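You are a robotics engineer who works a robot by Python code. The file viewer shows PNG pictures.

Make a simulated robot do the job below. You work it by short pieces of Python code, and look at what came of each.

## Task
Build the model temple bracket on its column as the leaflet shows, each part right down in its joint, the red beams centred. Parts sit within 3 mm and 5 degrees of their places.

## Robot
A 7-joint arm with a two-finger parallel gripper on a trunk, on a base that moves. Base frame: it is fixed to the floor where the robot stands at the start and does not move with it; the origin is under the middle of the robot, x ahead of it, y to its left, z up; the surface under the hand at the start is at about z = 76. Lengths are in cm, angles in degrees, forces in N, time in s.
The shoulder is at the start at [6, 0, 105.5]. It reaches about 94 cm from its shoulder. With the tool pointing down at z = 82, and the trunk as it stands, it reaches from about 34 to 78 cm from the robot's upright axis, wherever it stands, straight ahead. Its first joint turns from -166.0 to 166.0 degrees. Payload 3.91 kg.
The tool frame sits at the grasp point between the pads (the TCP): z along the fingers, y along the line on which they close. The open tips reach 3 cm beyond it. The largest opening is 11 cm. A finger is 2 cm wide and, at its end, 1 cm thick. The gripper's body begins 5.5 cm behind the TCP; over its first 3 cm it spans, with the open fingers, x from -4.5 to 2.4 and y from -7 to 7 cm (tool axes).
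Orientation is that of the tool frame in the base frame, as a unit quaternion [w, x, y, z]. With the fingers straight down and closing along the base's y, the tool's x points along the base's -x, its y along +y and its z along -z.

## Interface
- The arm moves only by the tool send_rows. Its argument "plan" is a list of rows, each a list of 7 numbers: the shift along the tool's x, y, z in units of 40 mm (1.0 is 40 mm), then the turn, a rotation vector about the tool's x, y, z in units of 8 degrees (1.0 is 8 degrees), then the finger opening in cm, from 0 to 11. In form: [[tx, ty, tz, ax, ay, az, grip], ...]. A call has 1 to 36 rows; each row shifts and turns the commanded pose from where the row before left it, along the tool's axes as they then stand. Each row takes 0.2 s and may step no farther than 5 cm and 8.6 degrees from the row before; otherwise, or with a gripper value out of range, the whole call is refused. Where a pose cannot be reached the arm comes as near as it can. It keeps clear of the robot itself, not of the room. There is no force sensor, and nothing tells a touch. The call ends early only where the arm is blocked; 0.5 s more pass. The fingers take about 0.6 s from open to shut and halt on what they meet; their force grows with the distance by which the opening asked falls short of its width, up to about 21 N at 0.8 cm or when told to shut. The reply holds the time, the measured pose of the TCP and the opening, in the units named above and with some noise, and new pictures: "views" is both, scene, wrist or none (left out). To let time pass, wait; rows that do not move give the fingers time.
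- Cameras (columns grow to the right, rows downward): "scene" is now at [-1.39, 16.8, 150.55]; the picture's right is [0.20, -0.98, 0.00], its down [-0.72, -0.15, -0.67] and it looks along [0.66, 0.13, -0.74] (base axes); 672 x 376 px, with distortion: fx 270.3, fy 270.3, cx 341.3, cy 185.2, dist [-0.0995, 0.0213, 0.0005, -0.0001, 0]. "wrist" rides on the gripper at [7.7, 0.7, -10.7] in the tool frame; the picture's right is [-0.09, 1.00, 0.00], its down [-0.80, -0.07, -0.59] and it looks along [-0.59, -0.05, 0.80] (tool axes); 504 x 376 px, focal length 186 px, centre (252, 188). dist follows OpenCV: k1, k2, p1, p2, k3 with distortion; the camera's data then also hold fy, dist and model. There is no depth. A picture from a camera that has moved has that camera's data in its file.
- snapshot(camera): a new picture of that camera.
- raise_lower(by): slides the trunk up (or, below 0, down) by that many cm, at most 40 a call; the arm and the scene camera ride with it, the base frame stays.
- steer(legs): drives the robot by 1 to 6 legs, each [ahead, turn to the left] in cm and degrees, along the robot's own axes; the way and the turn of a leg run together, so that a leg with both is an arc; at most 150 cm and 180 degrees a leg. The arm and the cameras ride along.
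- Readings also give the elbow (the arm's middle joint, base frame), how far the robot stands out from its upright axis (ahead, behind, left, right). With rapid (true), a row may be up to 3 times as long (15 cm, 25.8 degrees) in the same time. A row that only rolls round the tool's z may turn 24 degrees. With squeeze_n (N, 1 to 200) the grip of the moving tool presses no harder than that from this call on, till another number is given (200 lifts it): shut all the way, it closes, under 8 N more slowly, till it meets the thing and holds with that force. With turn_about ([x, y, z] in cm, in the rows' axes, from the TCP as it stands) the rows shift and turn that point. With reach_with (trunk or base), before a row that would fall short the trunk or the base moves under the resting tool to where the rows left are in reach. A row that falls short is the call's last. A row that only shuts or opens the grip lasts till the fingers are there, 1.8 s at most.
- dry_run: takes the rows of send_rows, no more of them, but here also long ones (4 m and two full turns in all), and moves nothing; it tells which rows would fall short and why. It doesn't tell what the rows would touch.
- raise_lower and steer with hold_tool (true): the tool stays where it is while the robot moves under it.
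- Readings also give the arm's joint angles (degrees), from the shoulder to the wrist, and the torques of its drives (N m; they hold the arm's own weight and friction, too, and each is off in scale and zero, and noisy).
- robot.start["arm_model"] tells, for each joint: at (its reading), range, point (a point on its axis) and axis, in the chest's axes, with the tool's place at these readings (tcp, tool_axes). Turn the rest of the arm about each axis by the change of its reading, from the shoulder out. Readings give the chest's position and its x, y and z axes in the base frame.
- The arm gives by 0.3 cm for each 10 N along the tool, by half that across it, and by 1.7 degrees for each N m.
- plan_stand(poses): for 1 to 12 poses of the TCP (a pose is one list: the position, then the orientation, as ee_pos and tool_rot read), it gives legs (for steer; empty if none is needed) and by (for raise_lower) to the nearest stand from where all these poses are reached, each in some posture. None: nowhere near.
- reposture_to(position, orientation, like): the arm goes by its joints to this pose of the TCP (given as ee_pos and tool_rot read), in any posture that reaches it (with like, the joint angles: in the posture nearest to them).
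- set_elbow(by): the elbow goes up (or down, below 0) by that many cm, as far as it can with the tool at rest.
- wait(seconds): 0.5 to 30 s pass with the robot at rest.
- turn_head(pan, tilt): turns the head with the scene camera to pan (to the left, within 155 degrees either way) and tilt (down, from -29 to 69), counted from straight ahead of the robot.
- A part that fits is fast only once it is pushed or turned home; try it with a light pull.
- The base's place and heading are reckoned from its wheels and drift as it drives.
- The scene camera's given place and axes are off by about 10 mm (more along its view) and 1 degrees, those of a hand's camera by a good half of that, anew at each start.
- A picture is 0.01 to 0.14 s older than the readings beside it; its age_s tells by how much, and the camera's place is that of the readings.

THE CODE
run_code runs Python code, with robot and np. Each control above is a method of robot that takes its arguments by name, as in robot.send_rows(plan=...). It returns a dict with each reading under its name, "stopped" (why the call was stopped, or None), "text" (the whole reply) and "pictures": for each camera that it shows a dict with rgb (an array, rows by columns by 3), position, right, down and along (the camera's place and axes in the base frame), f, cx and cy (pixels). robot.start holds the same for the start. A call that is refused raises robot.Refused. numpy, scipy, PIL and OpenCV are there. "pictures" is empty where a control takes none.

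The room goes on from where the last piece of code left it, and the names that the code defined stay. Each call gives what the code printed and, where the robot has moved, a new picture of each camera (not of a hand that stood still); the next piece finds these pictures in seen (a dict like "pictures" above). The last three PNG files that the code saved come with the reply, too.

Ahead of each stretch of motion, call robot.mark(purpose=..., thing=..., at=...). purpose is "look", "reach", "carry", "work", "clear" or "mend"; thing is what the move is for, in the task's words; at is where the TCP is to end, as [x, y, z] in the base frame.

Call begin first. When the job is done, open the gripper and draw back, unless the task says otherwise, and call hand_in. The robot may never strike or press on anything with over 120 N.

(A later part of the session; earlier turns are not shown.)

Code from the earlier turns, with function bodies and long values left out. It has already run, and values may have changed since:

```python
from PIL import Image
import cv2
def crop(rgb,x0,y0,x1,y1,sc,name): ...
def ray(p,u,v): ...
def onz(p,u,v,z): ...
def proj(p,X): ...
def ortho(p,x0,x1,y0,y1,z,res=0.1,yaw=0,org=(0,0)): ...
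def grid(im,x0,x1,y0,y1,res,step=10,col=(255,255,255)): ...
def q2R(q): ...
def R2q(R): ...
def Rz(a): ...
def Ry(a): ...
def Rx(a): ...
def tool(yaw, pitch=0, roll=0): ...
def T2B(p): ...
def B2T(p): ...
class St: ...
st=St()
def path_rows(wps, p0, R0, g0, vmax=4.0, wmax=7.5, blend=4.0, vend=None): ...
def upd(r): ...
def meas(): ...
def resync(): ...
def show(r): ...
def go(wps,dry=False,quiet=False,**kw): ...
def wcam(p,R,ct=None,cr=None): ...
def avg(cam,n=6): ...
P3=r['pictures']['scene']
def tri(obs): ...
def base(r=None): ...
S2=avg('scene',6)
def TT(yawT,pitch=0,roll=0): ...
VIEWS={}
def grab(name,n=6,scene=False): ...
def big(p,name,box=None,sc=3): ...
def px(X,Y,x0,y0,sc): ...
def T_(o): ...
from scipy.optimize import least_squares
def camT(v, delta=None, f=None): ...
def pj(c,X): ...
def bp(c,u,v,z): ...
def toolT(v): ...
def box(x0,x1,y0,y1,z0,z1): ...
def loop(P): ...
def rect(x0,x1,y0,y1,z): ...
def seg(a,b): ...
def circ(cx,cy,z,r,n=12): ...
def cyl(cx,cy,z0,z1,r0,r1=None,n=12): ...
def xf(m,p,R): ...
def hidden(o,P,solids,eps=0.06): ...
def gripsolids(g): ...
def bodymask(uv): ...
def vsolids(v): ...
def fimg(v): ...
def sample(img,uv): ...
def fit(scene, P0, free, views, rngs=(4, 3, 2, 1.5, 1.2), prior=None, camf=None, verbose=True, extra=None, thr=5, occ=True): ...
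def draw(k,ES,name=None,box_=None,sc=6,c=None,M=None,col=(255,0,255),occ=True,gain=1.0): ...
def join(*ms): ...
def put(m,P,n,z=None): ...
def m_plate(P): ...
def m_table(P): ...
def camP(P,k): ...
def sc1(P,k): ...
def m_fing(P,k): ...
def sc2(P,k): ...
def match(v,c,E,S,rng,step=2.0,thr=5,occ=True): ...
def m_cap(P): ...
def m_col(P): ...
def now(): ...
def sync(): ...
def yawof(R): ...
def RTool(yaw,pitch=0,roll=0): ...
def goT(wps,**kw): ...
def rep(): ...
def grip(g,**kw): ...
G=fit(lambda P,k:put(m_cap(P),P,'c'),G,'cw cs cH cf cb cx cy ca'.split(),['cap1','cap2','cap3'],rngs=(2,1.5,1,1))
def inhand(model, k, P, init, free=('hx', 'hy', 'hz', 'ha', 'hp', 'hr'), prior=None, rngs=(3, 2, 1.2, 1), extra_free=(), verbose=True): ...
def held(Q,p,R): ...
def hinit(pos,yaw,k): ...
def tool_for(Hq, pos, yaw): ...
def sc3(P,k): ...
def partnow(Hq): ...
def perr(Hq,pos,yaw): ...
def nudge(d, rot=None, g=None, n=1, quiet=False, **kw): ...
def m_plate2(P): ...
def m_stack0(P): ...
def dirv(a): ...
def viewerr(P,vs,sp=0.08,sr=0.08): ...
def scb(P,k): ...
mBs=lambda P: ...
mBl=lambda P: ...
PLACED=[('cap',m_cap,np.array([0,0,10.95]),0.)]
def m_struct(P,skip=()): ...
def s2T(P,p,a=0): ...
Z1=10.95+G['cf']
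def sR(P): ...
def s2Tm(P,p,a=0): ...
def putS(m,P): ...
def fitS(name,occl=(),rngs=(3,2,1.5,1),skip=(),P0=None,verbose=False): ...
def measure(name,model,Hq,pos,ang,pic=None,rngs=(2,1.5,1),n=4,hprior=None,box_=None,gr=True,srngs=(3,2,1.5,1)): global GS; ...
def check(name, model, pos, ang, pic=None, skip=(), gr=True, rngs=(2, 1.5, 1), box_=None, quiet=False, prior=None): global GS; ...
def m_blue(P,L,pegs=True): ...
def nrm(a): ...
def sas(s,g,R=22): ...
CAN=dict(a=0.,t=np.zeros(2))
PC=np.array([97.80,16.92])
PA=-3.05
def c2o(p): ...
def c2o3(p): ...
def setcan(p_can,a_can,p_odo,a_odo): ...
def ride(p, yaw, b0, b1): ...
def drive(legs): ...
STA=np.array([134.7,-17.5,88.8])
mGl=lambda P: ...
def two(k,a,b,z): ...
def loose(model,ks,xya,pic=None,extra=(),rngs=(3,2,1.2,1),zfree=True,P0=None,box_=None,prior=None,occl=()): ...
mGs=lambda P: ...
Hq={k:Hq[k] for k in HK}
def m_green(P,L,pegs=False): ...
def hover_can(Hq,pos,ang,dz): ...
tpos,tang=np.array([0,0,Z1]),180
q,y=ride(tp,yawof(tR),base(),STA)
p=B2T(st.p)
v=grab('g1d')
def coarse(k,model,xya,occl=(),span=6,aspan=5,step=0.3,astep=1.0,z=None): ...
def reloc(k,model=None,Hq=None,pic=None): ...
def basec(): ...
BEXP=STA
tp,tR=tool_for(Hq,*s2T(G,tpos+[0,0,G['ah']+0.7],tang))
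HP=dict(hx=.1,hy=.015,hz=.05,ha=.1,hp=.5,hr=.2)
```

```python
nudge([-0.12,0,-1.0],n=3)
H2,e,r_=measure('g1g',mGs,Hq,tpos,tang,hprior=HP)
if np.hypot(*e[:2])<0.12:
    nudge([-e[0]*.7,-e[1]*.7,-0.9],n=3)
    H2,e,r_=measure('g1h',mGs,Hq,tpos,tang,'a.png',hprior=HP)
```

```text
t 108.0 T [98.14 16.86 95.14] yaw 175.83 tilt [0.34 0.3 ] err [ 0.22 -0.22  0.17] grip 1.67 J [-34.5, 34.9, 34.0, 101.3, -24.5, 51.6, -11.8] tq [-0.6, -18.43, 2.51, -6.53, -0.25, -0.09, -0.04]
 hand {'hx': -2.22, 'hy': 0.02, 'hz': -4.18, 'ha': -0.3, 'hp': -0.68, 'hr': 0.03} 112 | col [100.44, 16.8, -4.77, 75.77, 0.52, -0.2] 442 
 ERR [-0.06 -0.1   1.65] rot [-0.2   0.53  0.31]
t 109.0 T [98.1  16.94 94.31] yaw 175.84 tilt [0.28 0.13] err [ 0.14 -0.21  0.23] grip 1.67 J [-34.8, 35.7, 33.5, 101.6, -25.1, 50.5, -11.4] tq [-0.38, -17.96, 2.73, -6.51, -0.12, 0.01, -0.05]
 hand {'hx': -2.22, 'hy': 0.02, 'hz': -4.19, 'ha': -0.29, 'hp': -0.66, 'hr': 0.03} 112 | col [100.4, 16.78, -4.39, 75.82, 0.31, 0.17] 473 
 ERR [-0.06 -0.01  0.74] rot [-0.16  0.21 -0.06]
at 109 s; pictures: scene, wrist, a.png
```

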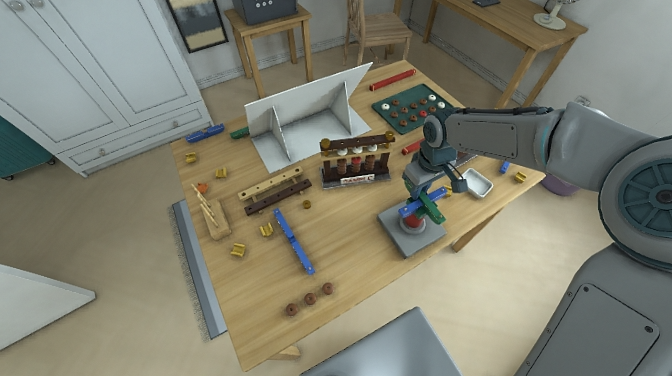

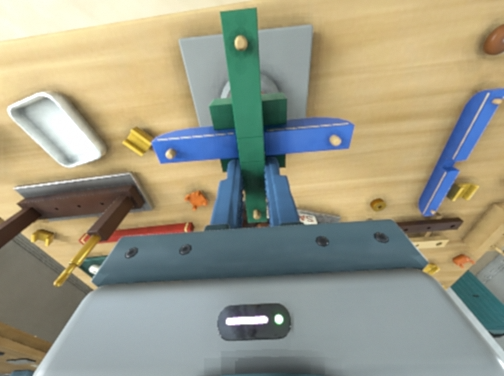

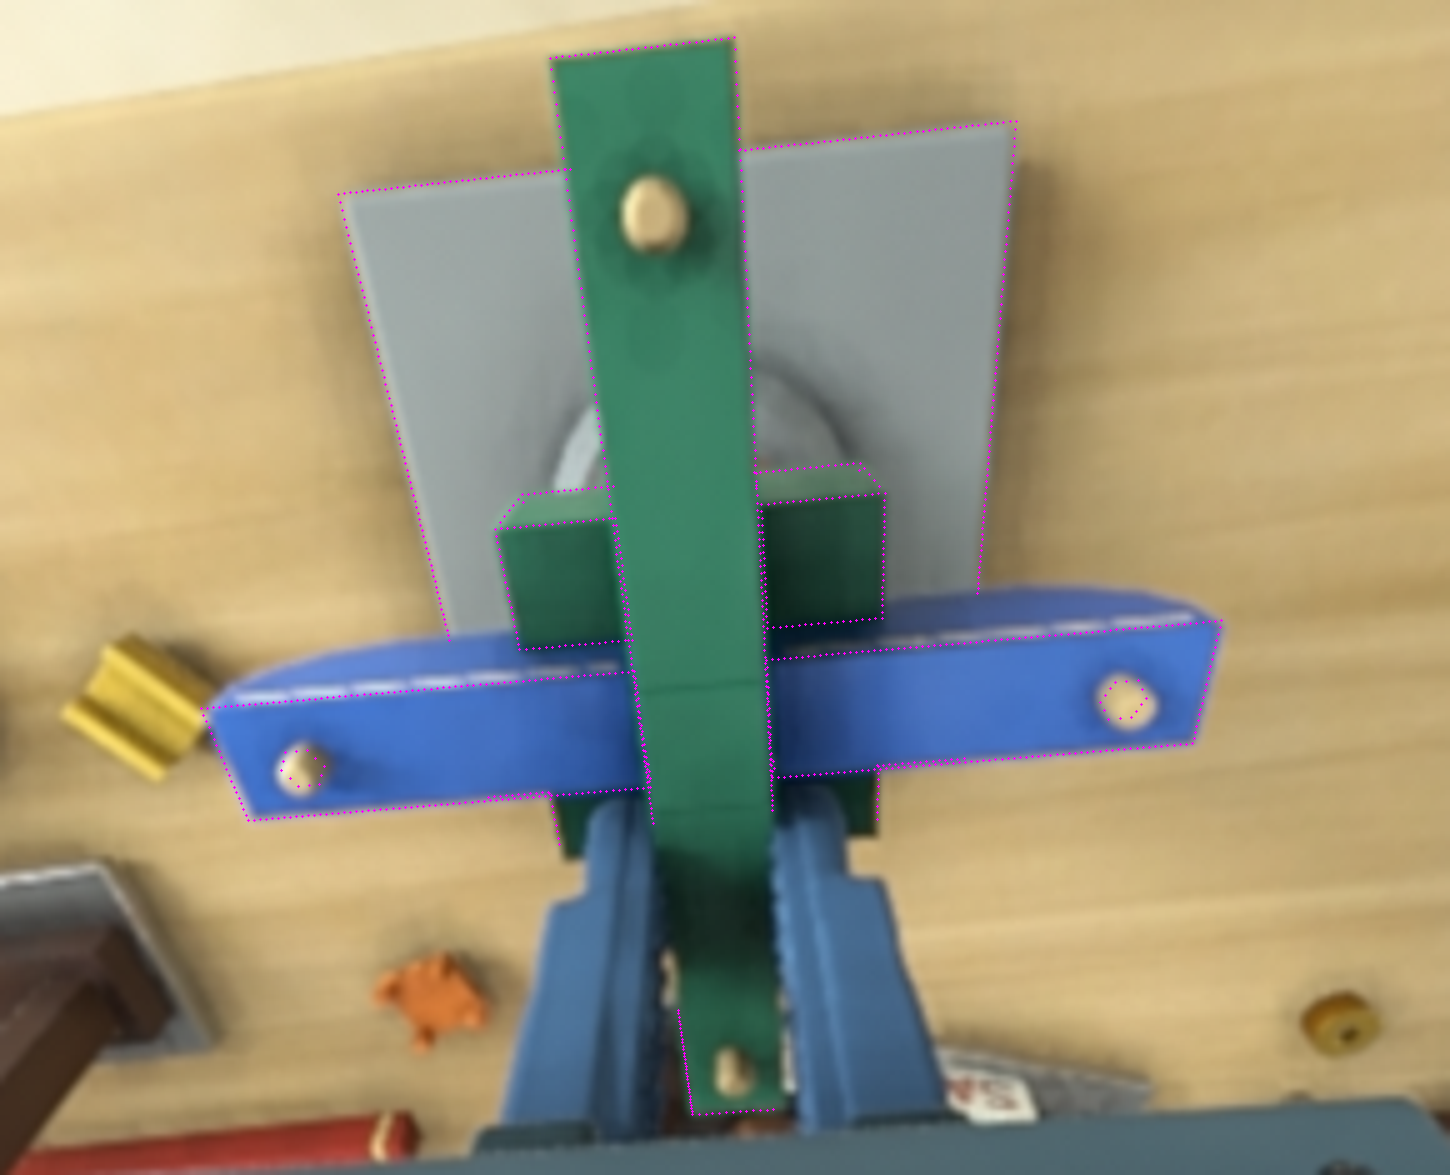

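```python
nudge([0.02,0,-0.62],n=2)
H2,e,r_=measure('g1i',mGs,Hq,tpos,tang,hprior=HP)
robot.mark(purpose='clear',thing='short green arm',at=list(st.p+[0,0,6]))
grip(3.0)
goT([(B2T(st.p)+[0,0,6],None,4.5)],vmax=3)
Q=check('g1j',mGs,tpos,tang,'a.png')
```

```text
t 109.7 T [98.17 17.02 93.65] yaw 175.86 tilt [0.38 0.18] err [ 0.19 -0.13  0.2 ] grip 1.67 J [-34.9, 36.1, 33.2, 101.8, -25.4, 49.9, -11.2] tq [-0.55, -16.64, 1.78, -5.94, -0.24, 0.04, -0.07]
 hand {'hx': -2.22, 'hy': 0.02, 'hz': -4.18, 'ha': -0.25, 'hp': -0.68, 'hr': 0.01} 113 | col [100.43, 16.85, -4.32, 75.64, 0.21, 0.08] 472 
 ERR [-0.02  0.    0.28] rot [ 0.02  0.22 -0.07]
t 110.3 T [98.22 16.97 93.74] yaw 175.82 tilt [0.27 0.16] err [ 0.23 -0.18  0.28] grip 3.04 J [-34.8, 36.2, 33.3, 101.7, -25.3, 49.9, -11.3] tq [-0.55, -16.34, 1.74, -6.23, -0.25, 0.17, 0.0]
t 111.9 T [98.05 17.02 99.94] yaw 175.82 tilt [0.21 0.04] err [ 0.07 -0.13  0.49] grip 4.51 J [-32.8, 31.2, 36.0, 98.6, -21.3, 57.3, -14.4] tq [-0.11, -16.05, 2.17, -7.56, -0.17, 0.08, -0.06]
 col [100.36, 16.84, -4.26, 75.79, 0.33, -0.08] SITS {'ex': (0.0, 0.02), 'ey': (-0.01, 0.04), 'ez': (-0.11, 0.07), 'ea': (0.12, 0.1), 'er': (0.01, 0.98), 'ep': (0.1, 0.7)} 152
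at 112 s; pictures: scene, wrist, a.png
```

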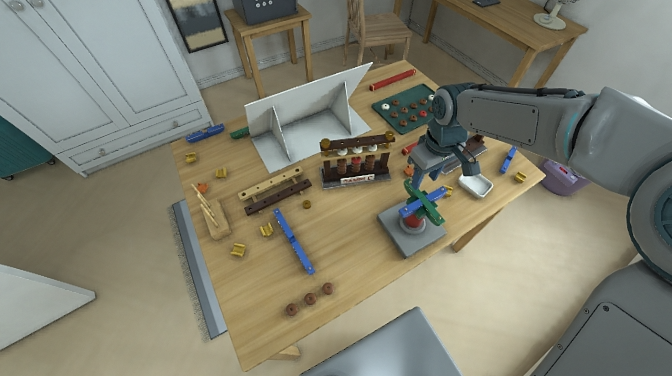

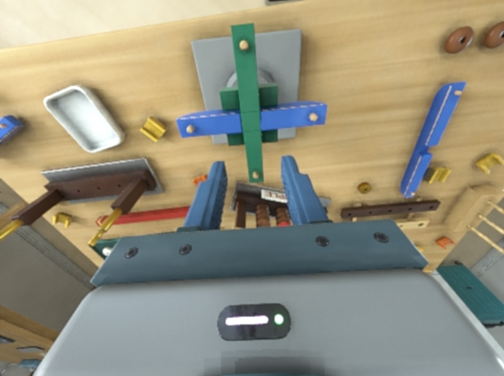

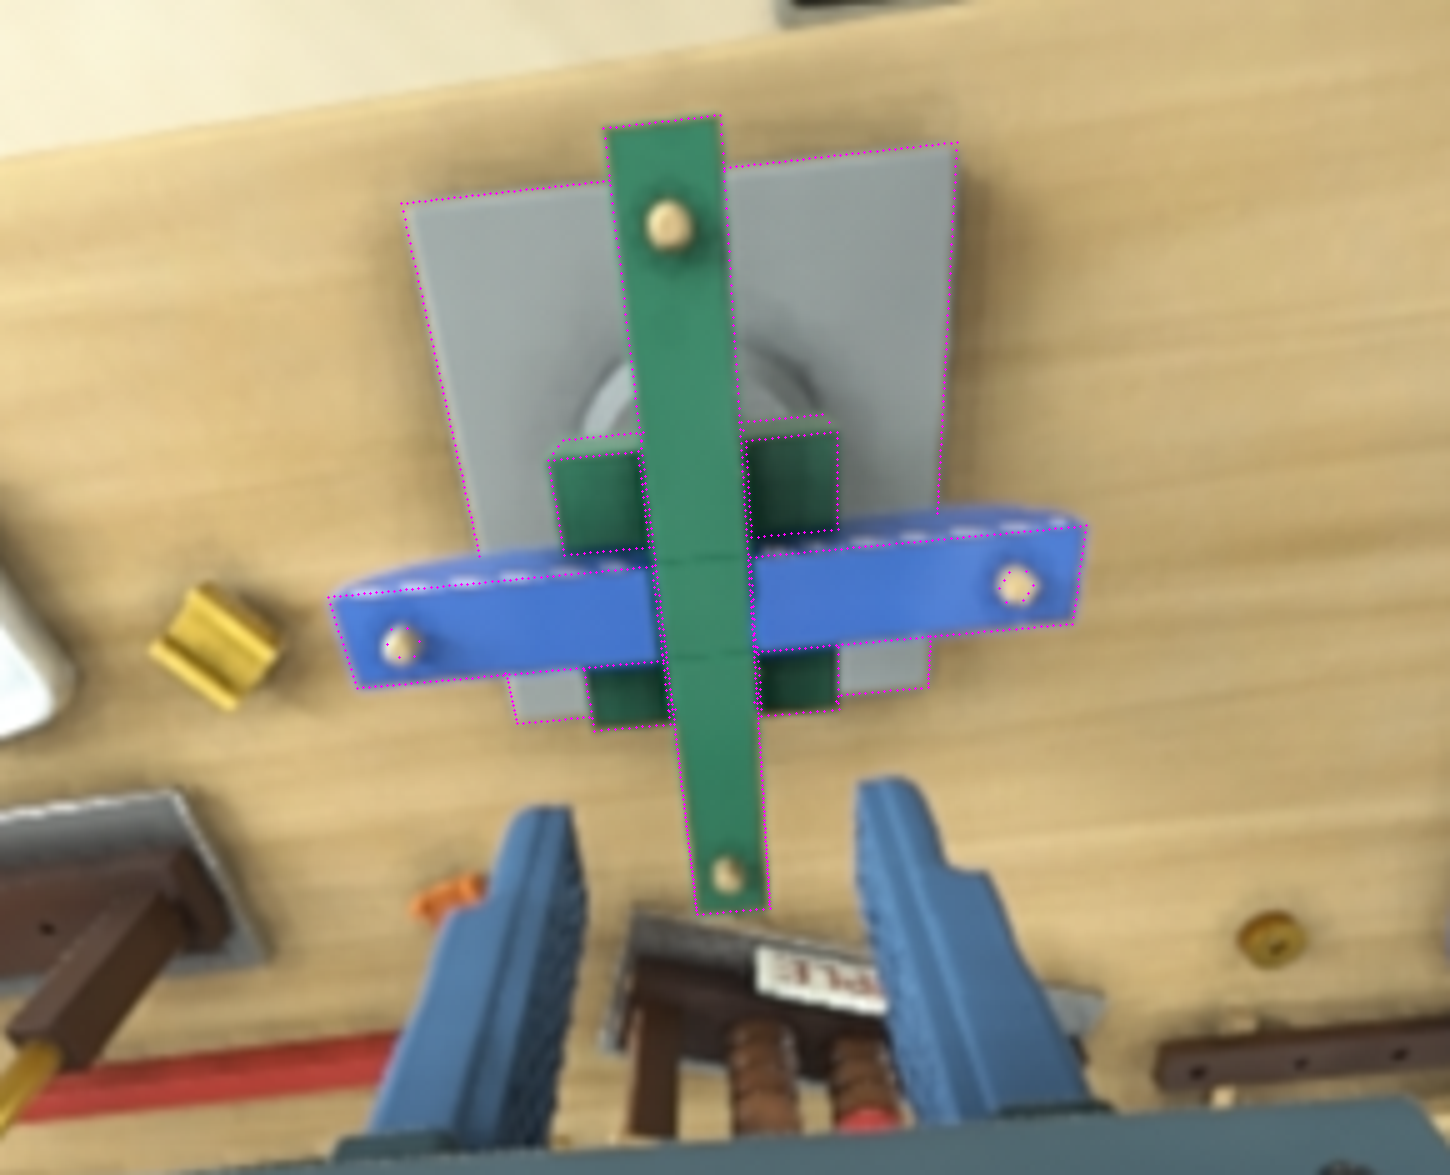

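```python
PLACED.append(('g1',mGs,np.array([0,0,Z1]),0.))
G.update(px=100.40,py=16.83,pa=-4.45)
setcan(PC,PA,[G['px'],G['py']],G['pa'])
def tile(items,name,size=480):
    ims=[]
    for k,(u,v_),h in items:
        im=VIEWS[k]['rgb']; a=Image.fromarray(im).crop((u-h,v_-h,u+h,v_+h)).resize((size,size),Image.BICUBIC); ims.append(np.array(a))
    while len(ims)%3: ims.append(np.zeros_like(ims[0]))
    Image.fromarray(np.vstack([np.hstack(ims[i:i+3]) for i in range(0,len(ims),3)])).save(name)
tile([('g1c',(177,127),36),('g1b',(193,110),30),('b1b',(456,184),40),('b1a',(412,157),30),('cap3',(120,220),30),('g1a',(287,23),26)],'a.png')
tile([('g1a',(174,40),26),('g1b',(130,20),44),('b1f',(352,168),18),('g1h',(196,199),18),('b1b',(37,277),26),('b1a',(67,245),22)],'b.png')
```

```text
CAN -1.4 [2.22 2.3 ]
at 112 s; pictures: a.png, b.png
```

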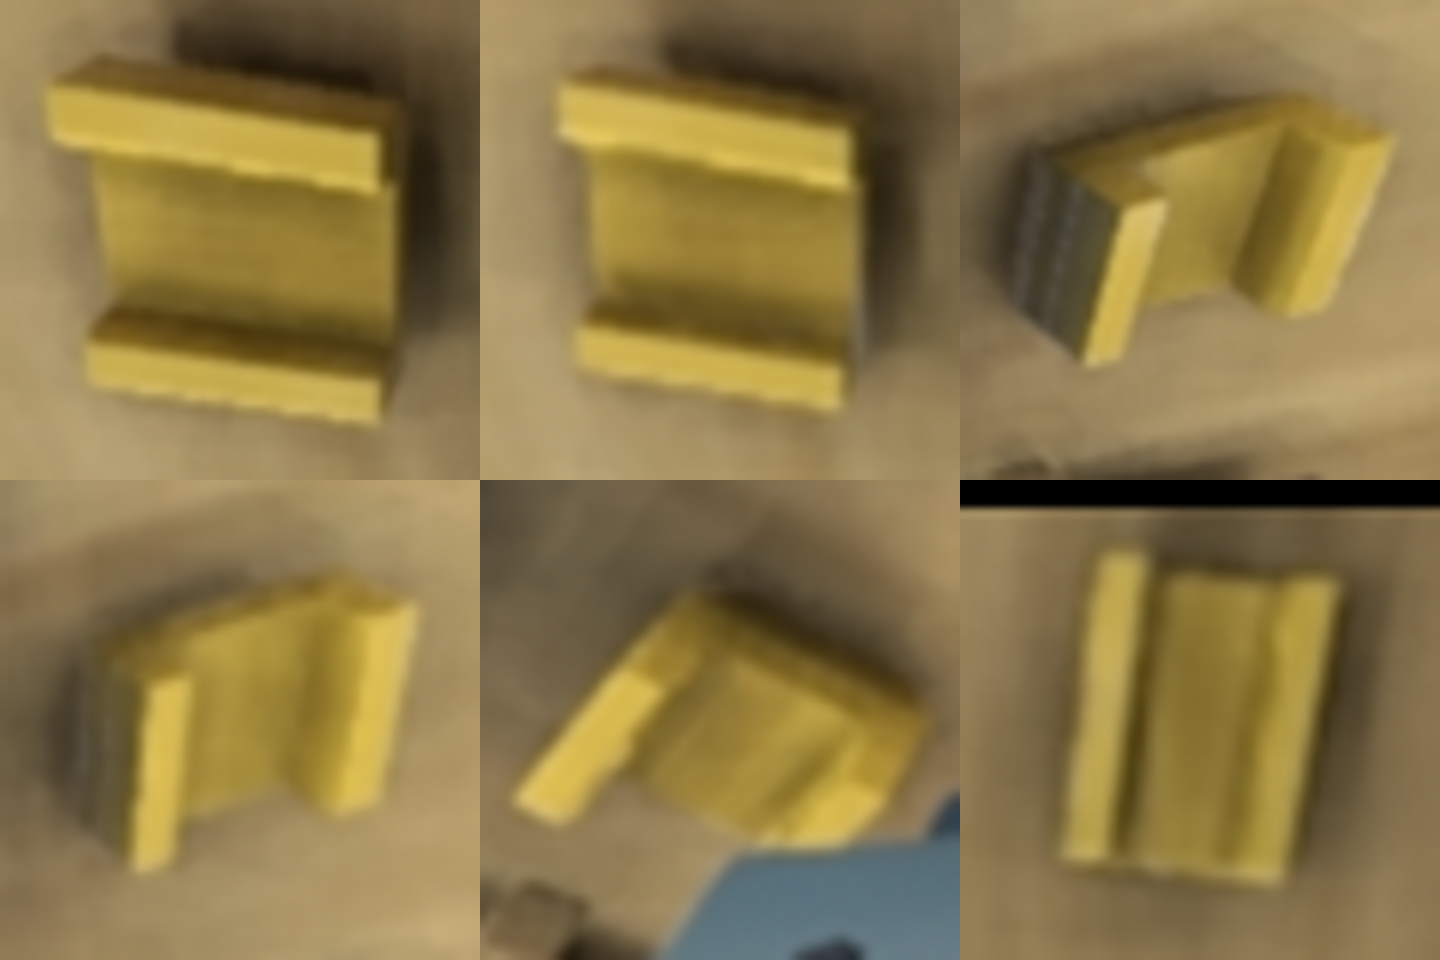

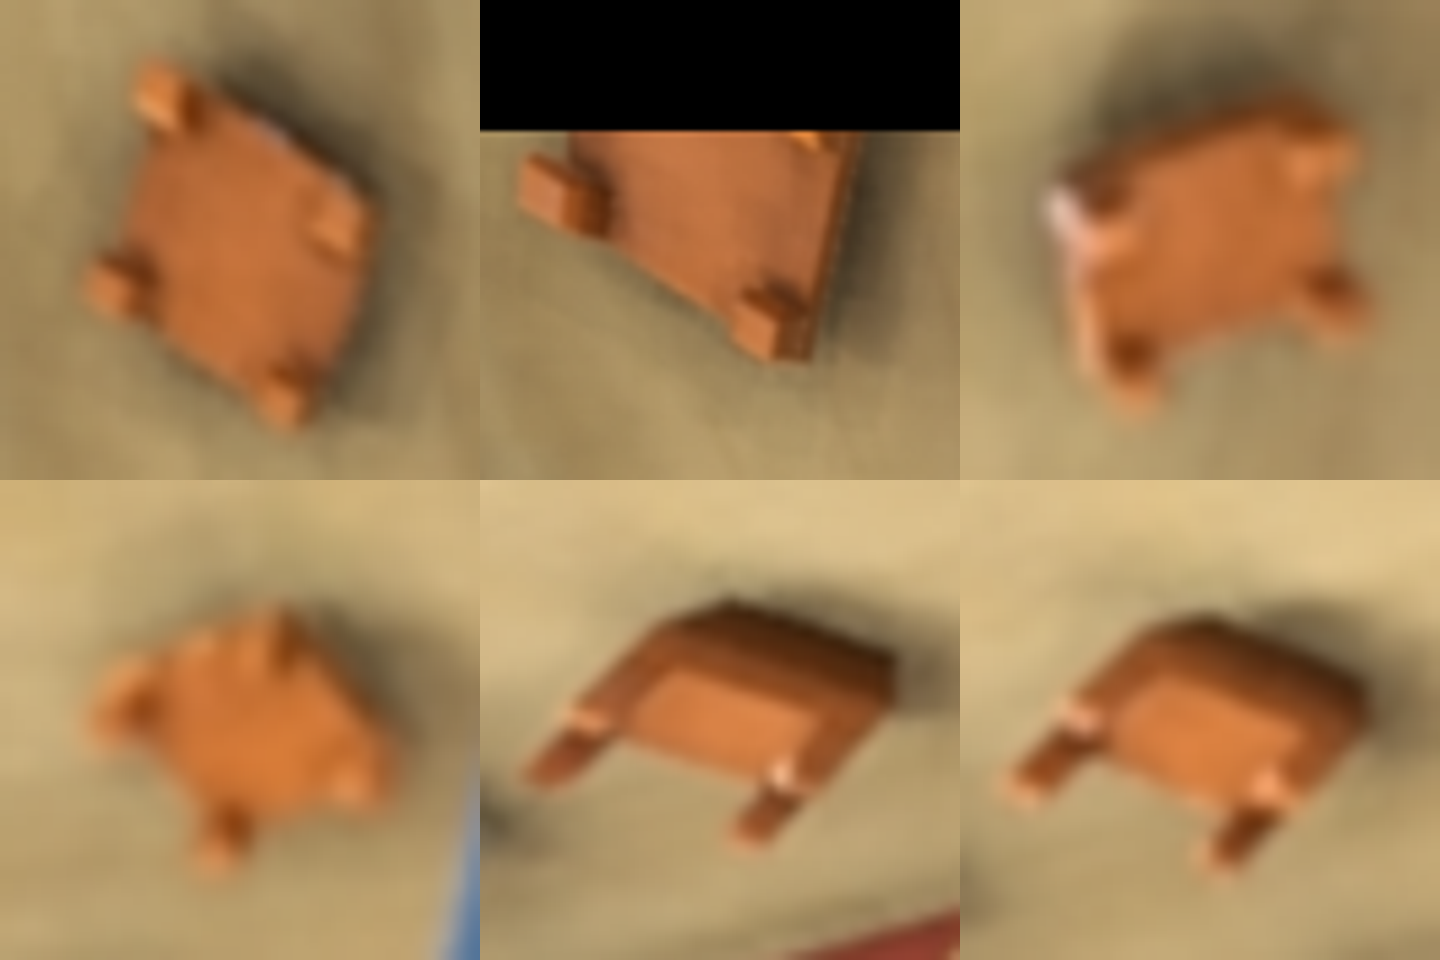

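```python
def m_yel(P,inner=True):
    l=P['yl']/2;a=P['yw']/2;s=P['ys']/2;h=P['yh'];f=P['yf'];b=P['yb'];E=[]
    S=[box(-l,l,-a,a,b,f),np.vstack([box(-l,l,-a,a,b,b)[::2],box(-l+.4,l-.4,-a+.4,a-.4,0,0)[::2]])]
    for j in(1,-1):
        E+=seg([-l,j*a,h],[l,j*a,h])
        if inner: E+=seg([-l,j*s,h],[l,j*s,h])
        S.append(box(-l,l,j*(s-.05),j*a,f,h))
        for i in(1,-1): E+=seg([i*l,j*s,h],[i*l,j*a,h])+seg([i*l,j*a,b],[i*l,j*a,h])
        E+=seg([j*l,-s+.1,f],[j*l,s-.1,f])
    E+=rect(-l,l,-a,a,b)
    return E,S
def m_org(P):
    a=P['ow']/2;s=P['os']/2;h=P['oh'];f=P['of'];b=P['ob'];E=[]
    S=[box(-a,a,-a,a,b,f),np.vstack([box(-a,a,-a,a,b,b)[::2],box(-a+.4,a-.4,-a+.4,a-.4,0,0)[::2]])]
    for j in(1,-1):
        for i in(1,-1):
            E+=rect(i*s,i*a,j*s,j*a,h)+seg([i*a,j*a,b],[i*a,j*a,h]); S.append(box(i*(s-.05),i*a,j*(s-.05),j*a,f,h))
        E+=seg([j*a,-s+.1,f],[j*a,s-.1,f])+seg([-s+.1,j*a,f],[s-.1,j*a,f])
    E+=rect(-a,a,-a,a,b)
    return E,S
G.update(yl=3.0,yw=3.1,ys=2.05,yh=2.1,yf=1.2,yb=.75,ow=3.1,os=2.05,oh=2.1,of=1.2,ob=.75)
def tp_(k,c,h,X,Y,size=480): return (c[0]-h+(X%size+.5)*2*h/size-.5, c[1]-h+(Y%size+.5)*2*h/size-.5)
ya_=two('g1c',tp_('g1c',(177,127),36,50,85),tp_('g1c',(177,127),36,380,130),77.8); yb_=two('g1c',tp_('g1c',(177,127),36,88,385),tp_('g1c',(177,127),36,380,422),77.8)
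print(ya_,yb_)
yc_=two('b1b',tp_('',(456,184),40,1120,207),tp_('',(456,184),40,1085,365),77.8); yd_=two('b1b',tp_('',(456,184),40,1393,137),tp_('',(456,184),40,1330,308),77.8)
print(yc_,yd_)
Q=dict(G,ux=(ya_[0]+yb_[0])/2,uy=(ya_[1]+yb_[1])/2,ua=ya_[2],vx=(yc_[0]+yd_[0])/2,vy=(yc_[1]+yd_[1])/2,va=yc_[2])
vsy=['g1c','g1b','g1a','b1b','b1a','cap3']
def scy(P,k): return put(m_yel(P),P,'u' if k[0]=='g' else 'v')
ek,pr=viewerr(Q,vsy)
Q=fit(scy,Q,'yl yw ys yh yf yb ux uy ua vx vy va'.split()+ek,vsy,rngs=(3,2,1.2,1),prior=pr,camf=camP,verbose=False)
print({k:(round(Q[k],2),round(fit.sd[k],2)) for k in 'yl yw ys yh yf yb ux uy ua vx vy va'.split()})
def tiled(items,name,size=480):
    ims=[]
    for k,ES,c in items:
        u=pj(c or camT(VIEWS[k]),ES[0].reshape(-1,3)); m=((u.min(0)+u.max(0))/2).round().astype(int); h=int((u.max(0)-u.min(0)).max()/2+7)
        H,W=VIEWS[k]['rgb'].shape[:2]; m=np.clip(m,h,[W-h,H-h])
        im=draw(k,ES,None,(m[0]-h,m[1]-h,m[0]+h,m[1]+h),max(2,int(size/(2*h))+1),c=c); ims.append(cv2.resize(im,(size,size),interpolation=cv2.INTER_AREA))
    while len(ims)%3: ims.append(np.zeros_like(ims[0]))
    Image.fromarray(np.vstack([np.hstack(ims[i:i+3]) for i in range(0,len(ims),3)])).save(name)
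tiled([(k,scy(Q,k),camP(Q,k)) for k in vsy],'a.png'); QY=Q
```

```text
len 3.06
len 3.13
(np.float64(51.51468858705629), np.float64(-25.305862835717654), np.float64(162.90977479024167)) (np.float64(52.56528110610869), np.float64(-22.37242403251758), np.float64(162.1411974473652))
len 3.16
len 3.16
(np.float64(76.84483657398937), np.float64(-18.876837336671805), np.float64(178.71751234280097)) (np.float64(76.62465248106028), np.float64(-22.03892740970457), np.float64(179.1824840652272))
{'yl': (3.13, np.float64(0.03)), 'yw': (3.16, np.float64(0.02)), 'ys': (2.06, np.float64(0.02)), 'yh': (2.06, np.float64(0.11)), 'yf': (1.23, np.float64(0.12)), 'yb': (0.75, np.float64(0.12)), 'ux': (52.18, np.float64(0.07)), 'uy': (-23.8, np.float64(0.06)), 'ua': (161.51, np.float64(0.24)), 'vx': (76.75, np.float64(0.13)), 'vy': (-20.41, np.float64(0.08)), 'va': (177.1, np.float64(0.31))}
at 112 s; pictures: a.png
```

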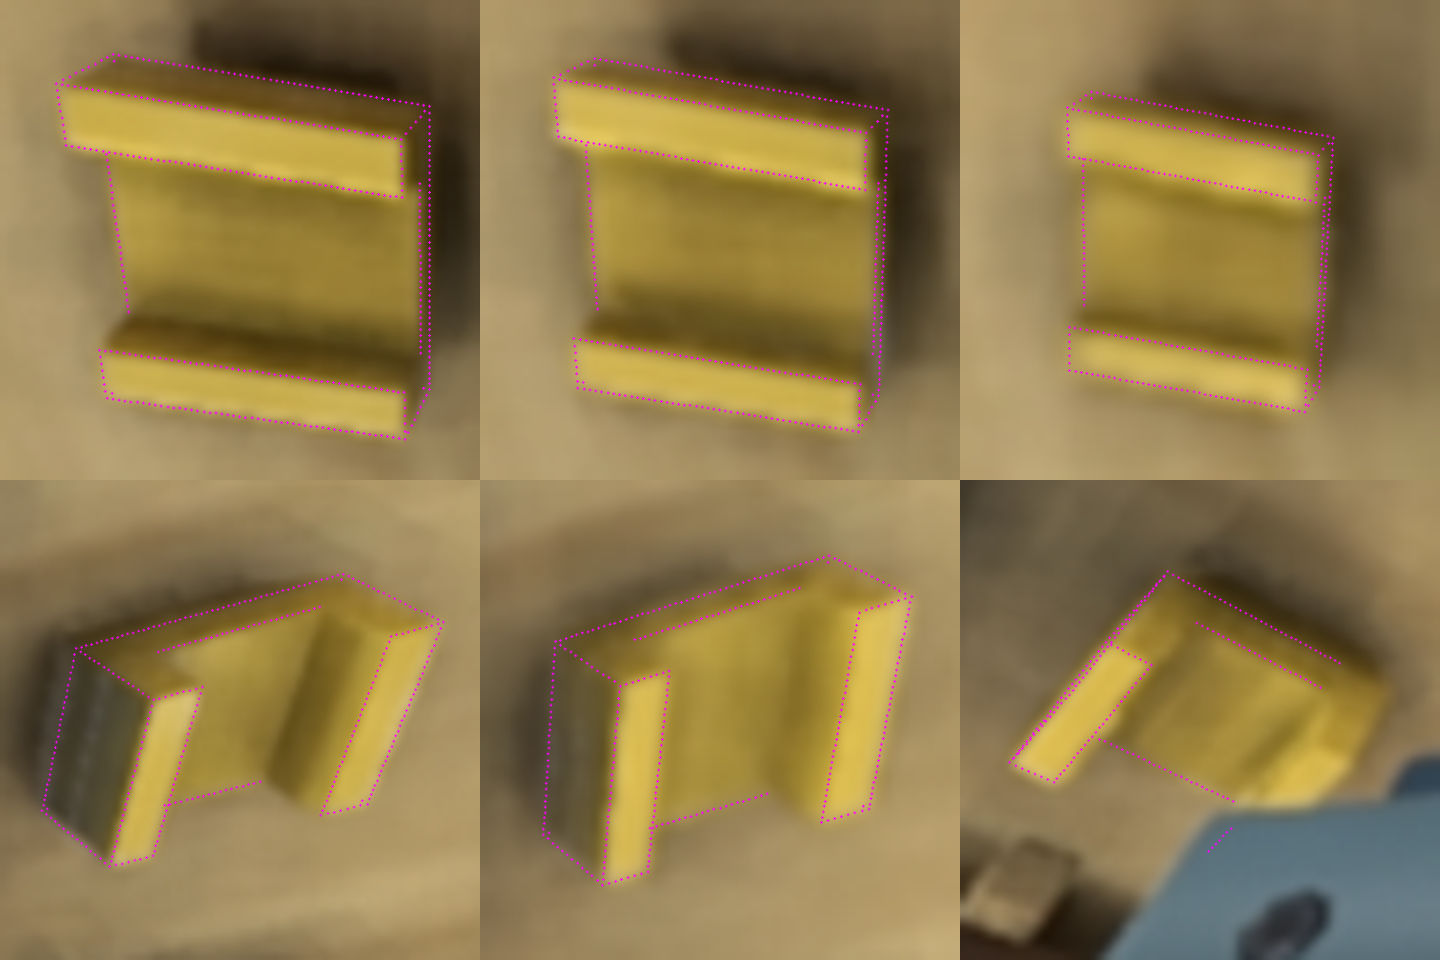

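```python
for k in 'yl yw ys yh yf yb'.split(): G[k]=QY[k]
G.update(yl=3.15,yw=3.15,ow=3.15,oh=2.06,of=1.23)
GC=dict(G,px=PC[0],py=PC[1],pa=PA,tx=106.83,ty=-40.56,ta=-1.3,tW=110,b1x=87.35,b1y=-5.66,b1a=-19.2,cx=89.9,cy=-26.13,ca=48)
def camS(P,k): return camT(VIEWS[k],np.array([P['s%d'%i] for i in range(6)]))
SK=['s%d'%i for i in range(6)]
def scS(P,k): return join(put(m_plate(P),P,'p'),put(m_blue(P,'Ls',False),P,'b1'),put(m_blue(P,'Ll',False),P,'b2'),put(m_cap(P),P,'c'),m_table(P))
# point pairs first
pts=[((1083,543),[97.8,16.92,88.05]),((797,688),np.r_[83.77+10.2,-15.2,78.6]),((717,539),np.r_[83.77-10.2,-15.45,78.6]),((855,648),np.r_[87.35+5.67,-5.66-1.97,78.6]),((836,549),np.r_[87.35-5.67,-5.66+1.97,78.6]),((1405,474),[109.3,69.4,75.7]),((458,352),[26.9,-38.7,75.7])]
def rs(x): 
    c=camT(S2,x); return np.r_[np.concatenate([pj(c,np.array(X))-px(*u,0,0,2.5) for u,X in pts[:5]]),np.concatenate([(pj(c,np.array(X))-px(*u,0,0,2.5))*.3 for u,X in pts[5:]]),x*0.4]
x=least_squares(rs,np.zeros(6)).x; print(x,rs(x).round(1))
Q=dict(GC,**dict(zip(SK,x)))
Q=fit(scS,Q,SK+['tW','tD'],['S2'],rngs=(2,1.5,1),camf=camS,prior={k:(0,1.5) for k in SK})
SDELTA=np.array([Q[k] for k in SK]); GC.update(tW=Q['tW'],tD=Q['tD'])
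GRIP=[box(-4.5,2.4,-7,7,-8.5,-5.5),box(-5,4.5,-7,7,-12,-8.5),box(5.5,10,-2,3.4,-14,-9),cyl(0,0,-25,-12,4.5)]
def boxE(s):
    if len(s)!=8: return loop(s[0::2])+loop(s[1::2])
    return [np.array([s[i],s[j]]) for i in range(8) for j in range(i) if bin(i^j).count('1')==1]
ims=[]
for k in('cap5','cap2'):
    p,R=toolT(VIEWS[k]); E=sum([boxE(s) for s in GRIP+gripsolids(VIEWS[k]['grip'])[::3]],[]); u=pj(camT(VIEWS[k+'_s']),p-R[:,2]*8).astype(int)
    ims.append(draw(k+'_s',xf((E,[]),p,R),None,(u[0]-55,u[1]-55,u[0]+55,u[1]+55),7,gain=1.5))
Image.fromarray(np.hstack(ims)).save('a.png')
draw('S2',scS(Q,'S2'),'b.png',(300,110,520,240),7)
crop(P3['rgb'],290,0,400,80,10,'c.png')
```

```text
[ 1.70871607 -1.57097152 -0.57738643 -1.47781517  0.03638389 -0.11210728] [ 0.7  0.2 -0.4  0.4 -0.1 -0.6 -0.2 -0.3  0.2 -0.3 -0.9  0.3  0.1  1.8
  0.7 -0.6 -0.2 -0.6  0.  -0. ]
s0=0.923(0.13) s1=0.281(0.12) s2=-0.981(0.06) s3=0.019(0.09) s4=0.537(0.09) s5=-0.356(0.05) tW=113.732(0.21) tD=81.360(0.19)
   {'S2': (492, 0.21)}
at 112 s; pictures: a.png, b.png, c.png
```

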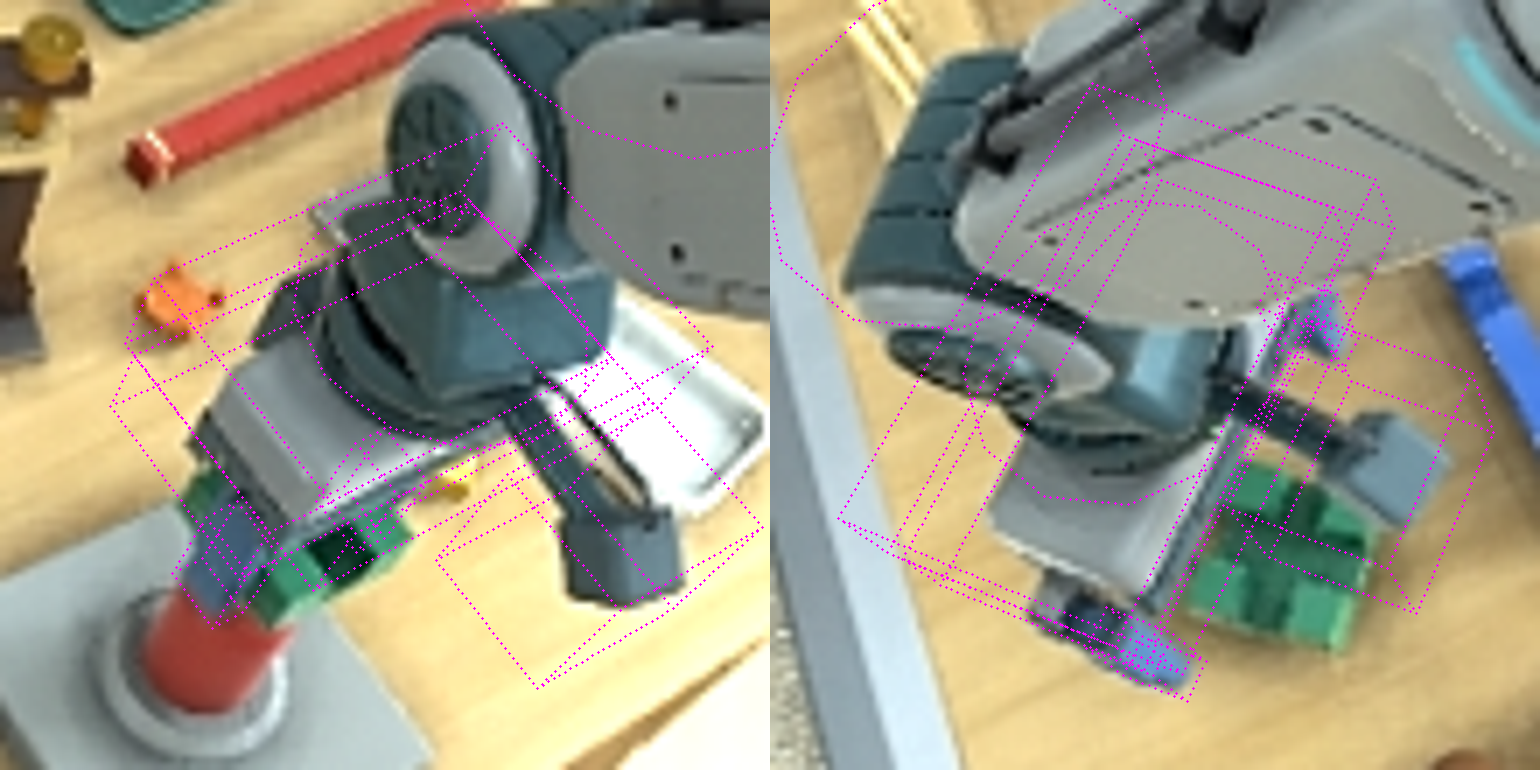

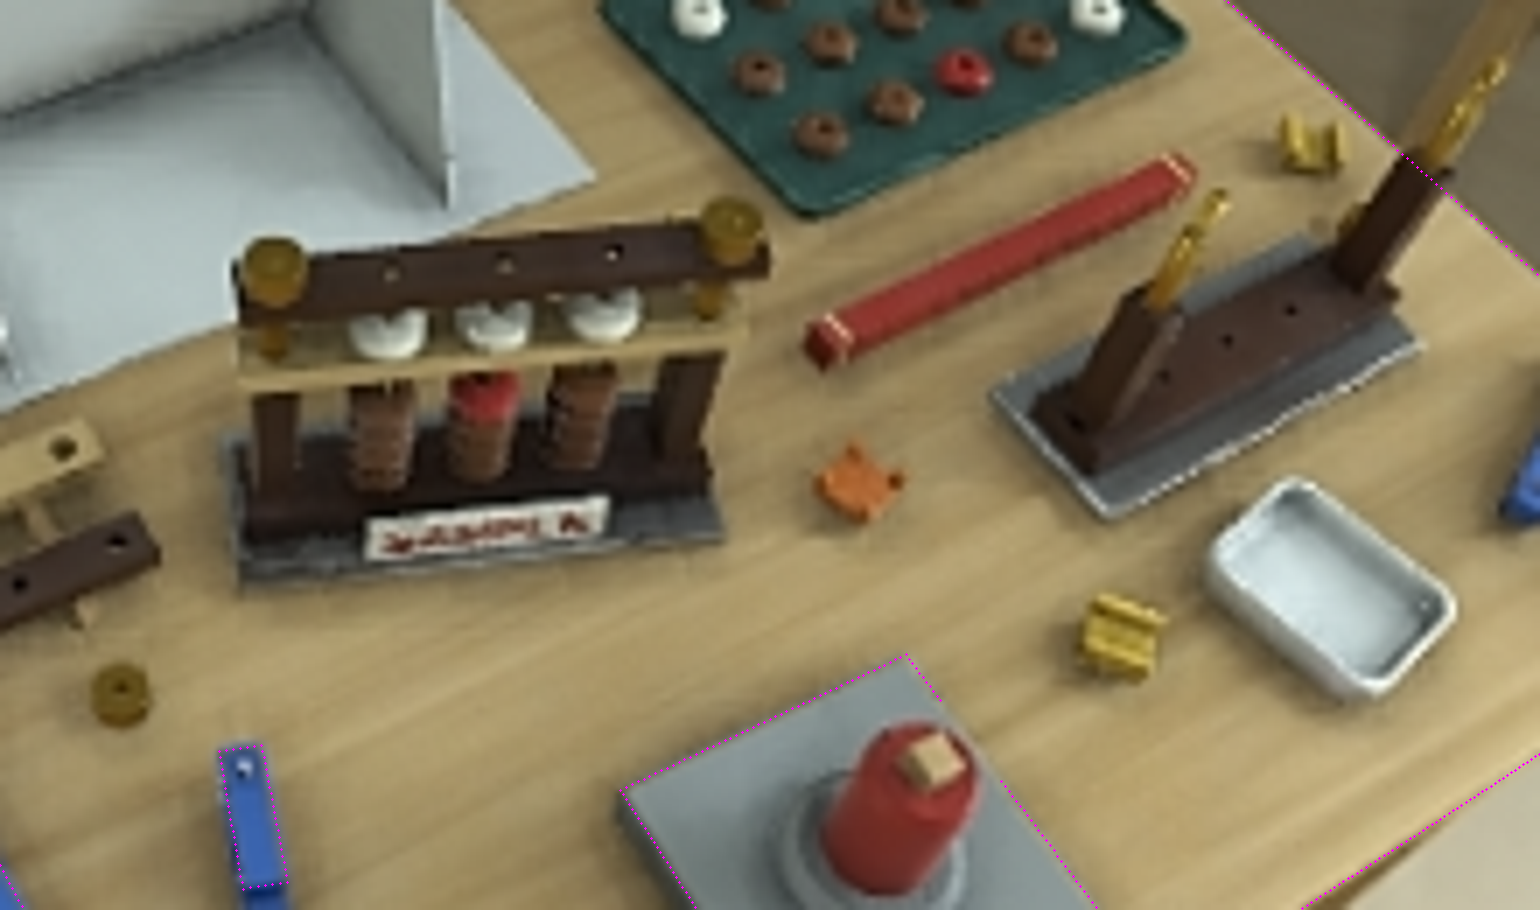

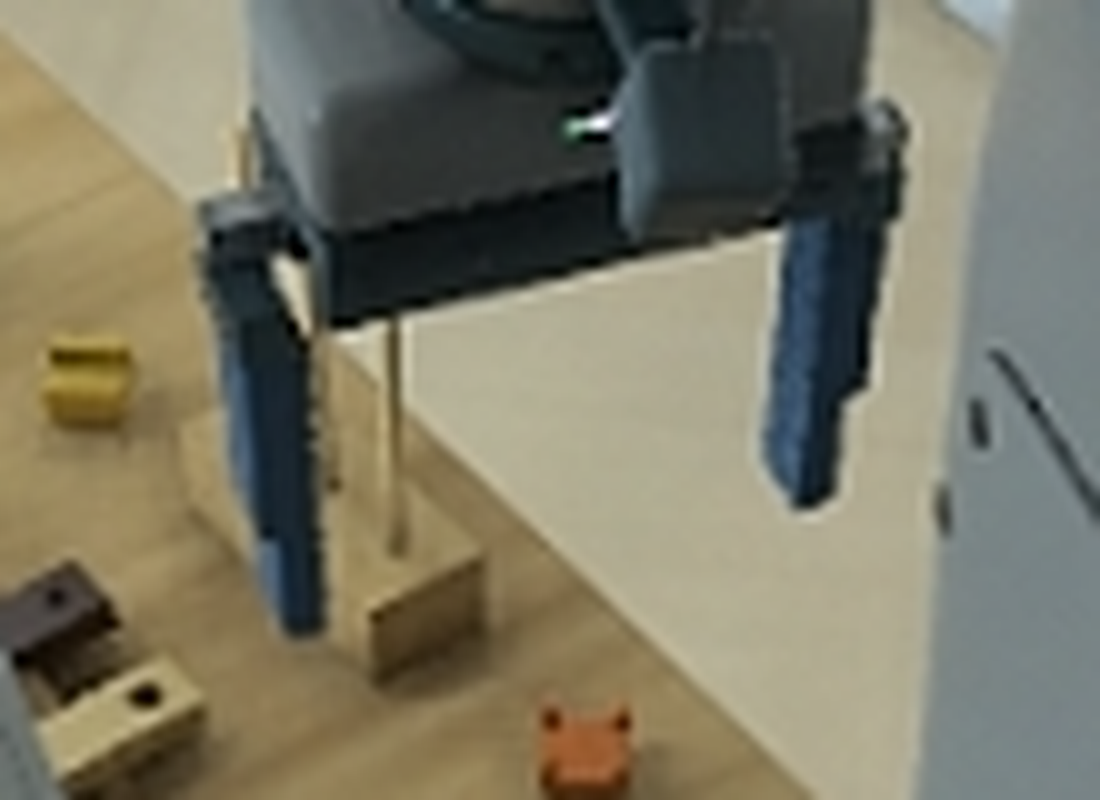

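```python
def rayT(c,u,v): X=bp(c,u,v,c['t'][2]-10)-c['t']; return X/np.linalg.norm(X)
def triT(obs):
    A=np.zeros((3,3));b=np.zeros(3)
    for k,(u,v) in obs:
        c=camT(VIEWS[k]); r=rayT(c,u,v);M=np.eye(3)-np.outer(r,r);A+=M;b+=M@c['t']
    X=np.linalg.solve(A,b); return X.round(1),[(pj(camT(VIEWS[k]),X)-uv).round(1).tolist() for k,uv in obs]
s2=lambda X,Y:px(X,Y,300,110,7)
print('nut',triT([('S2',s2(732,218)),('b1i',(484,159))]))
print('rod',triT([('S2',s2(1222,195)),('c10',(88,276)),('cap5',(66,303))]))
c=camT(S2)
for n,uv,z in(('plate',s2(722,535),76.2),('plate2',s2(240,580),76.2),('bar',s2(770,262),94),('nut2',s2(273,260),95.5),('rod2',s2(1497,65),95.5),('O1',s2(860,482),77.1),('Y3',s2(1122,635),77.2),('Y5',s2(1312,145),77.2),('R3a',s2(830,335),77.5),('R3b',s2(1180,165),77.5),('tray',s2(1330,590),77),
   ('Y4',px(1340,473,0,0,2.5),77.2),('B3a',px(1296,452,0,0,2.5),78.4),('B3b',px(1328,398,0,0,2.5),78.4),('Y1',px(690,584,0,0,2.5),77.2),('Y2',px(618,633,0,0,2.5),77.2),('O2',px(533,469,0,0,2.5),77.2),('R1a',px(966,226,0,0,2.5),77.6),('R1b',px(1076,188,0,0,2.5),77.6),('leafR',px(648,269,0,0,2.5),100.5),('leafL',px(973,169,0,0,2.5),100.5),('leaffoot',px(702,438,0,0,2.5),76)):
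    print(n,bp(c,*uv,z).round(1))
big(VIEWS['b1i'],'a.png',(290,20,504,235),6)
```

```text
nut (array([76. , 22.2, 93.6]), [[0.1, -0.1], [-0.1, -0.3]])
rod (array([84.9, 41.2, 93.9]), [[-0.8, 0.1], [-1.1, -0.1], [-1.3, 0.6]])
plate [80.7 22.5 76.2]
plate2 [71.9  1.3 76.2]
bar [79.  21.8 94. ]
nut2 [70.6  3.7 95.5]
rod2 [86.  57.4 95.5]
O1 [81.9 29.6 77.1]
Y3 [94.6 34.9 77.2]
Y5 [76.1 67.6 77.2]
R3a [74.1 33.8 77.5]
R3b [73.8 59.1 77.5]
tray [97.7 45.8 77. ]
Y4 [104.5  61.9  77.2]
B3a [99.2 57.7 78.4]
B3b [95.1 70.2 78.4]
Y1 [ 76.7 -20.5  77.2]
Y2 [ 78.4 -29.9  77.2]
O2 [ 51.6 -32.8  77.2]
R1a [37.5 45.6 77.6]
R1b [37.3 70.9 77.6]
leafR [ 50.9 -10.7 100.5]
leafL [ 52.1  32.6 100.5]
leaffoot [ 56.9 -11.1  76. ]
at 112 s; pictures: a.png
```

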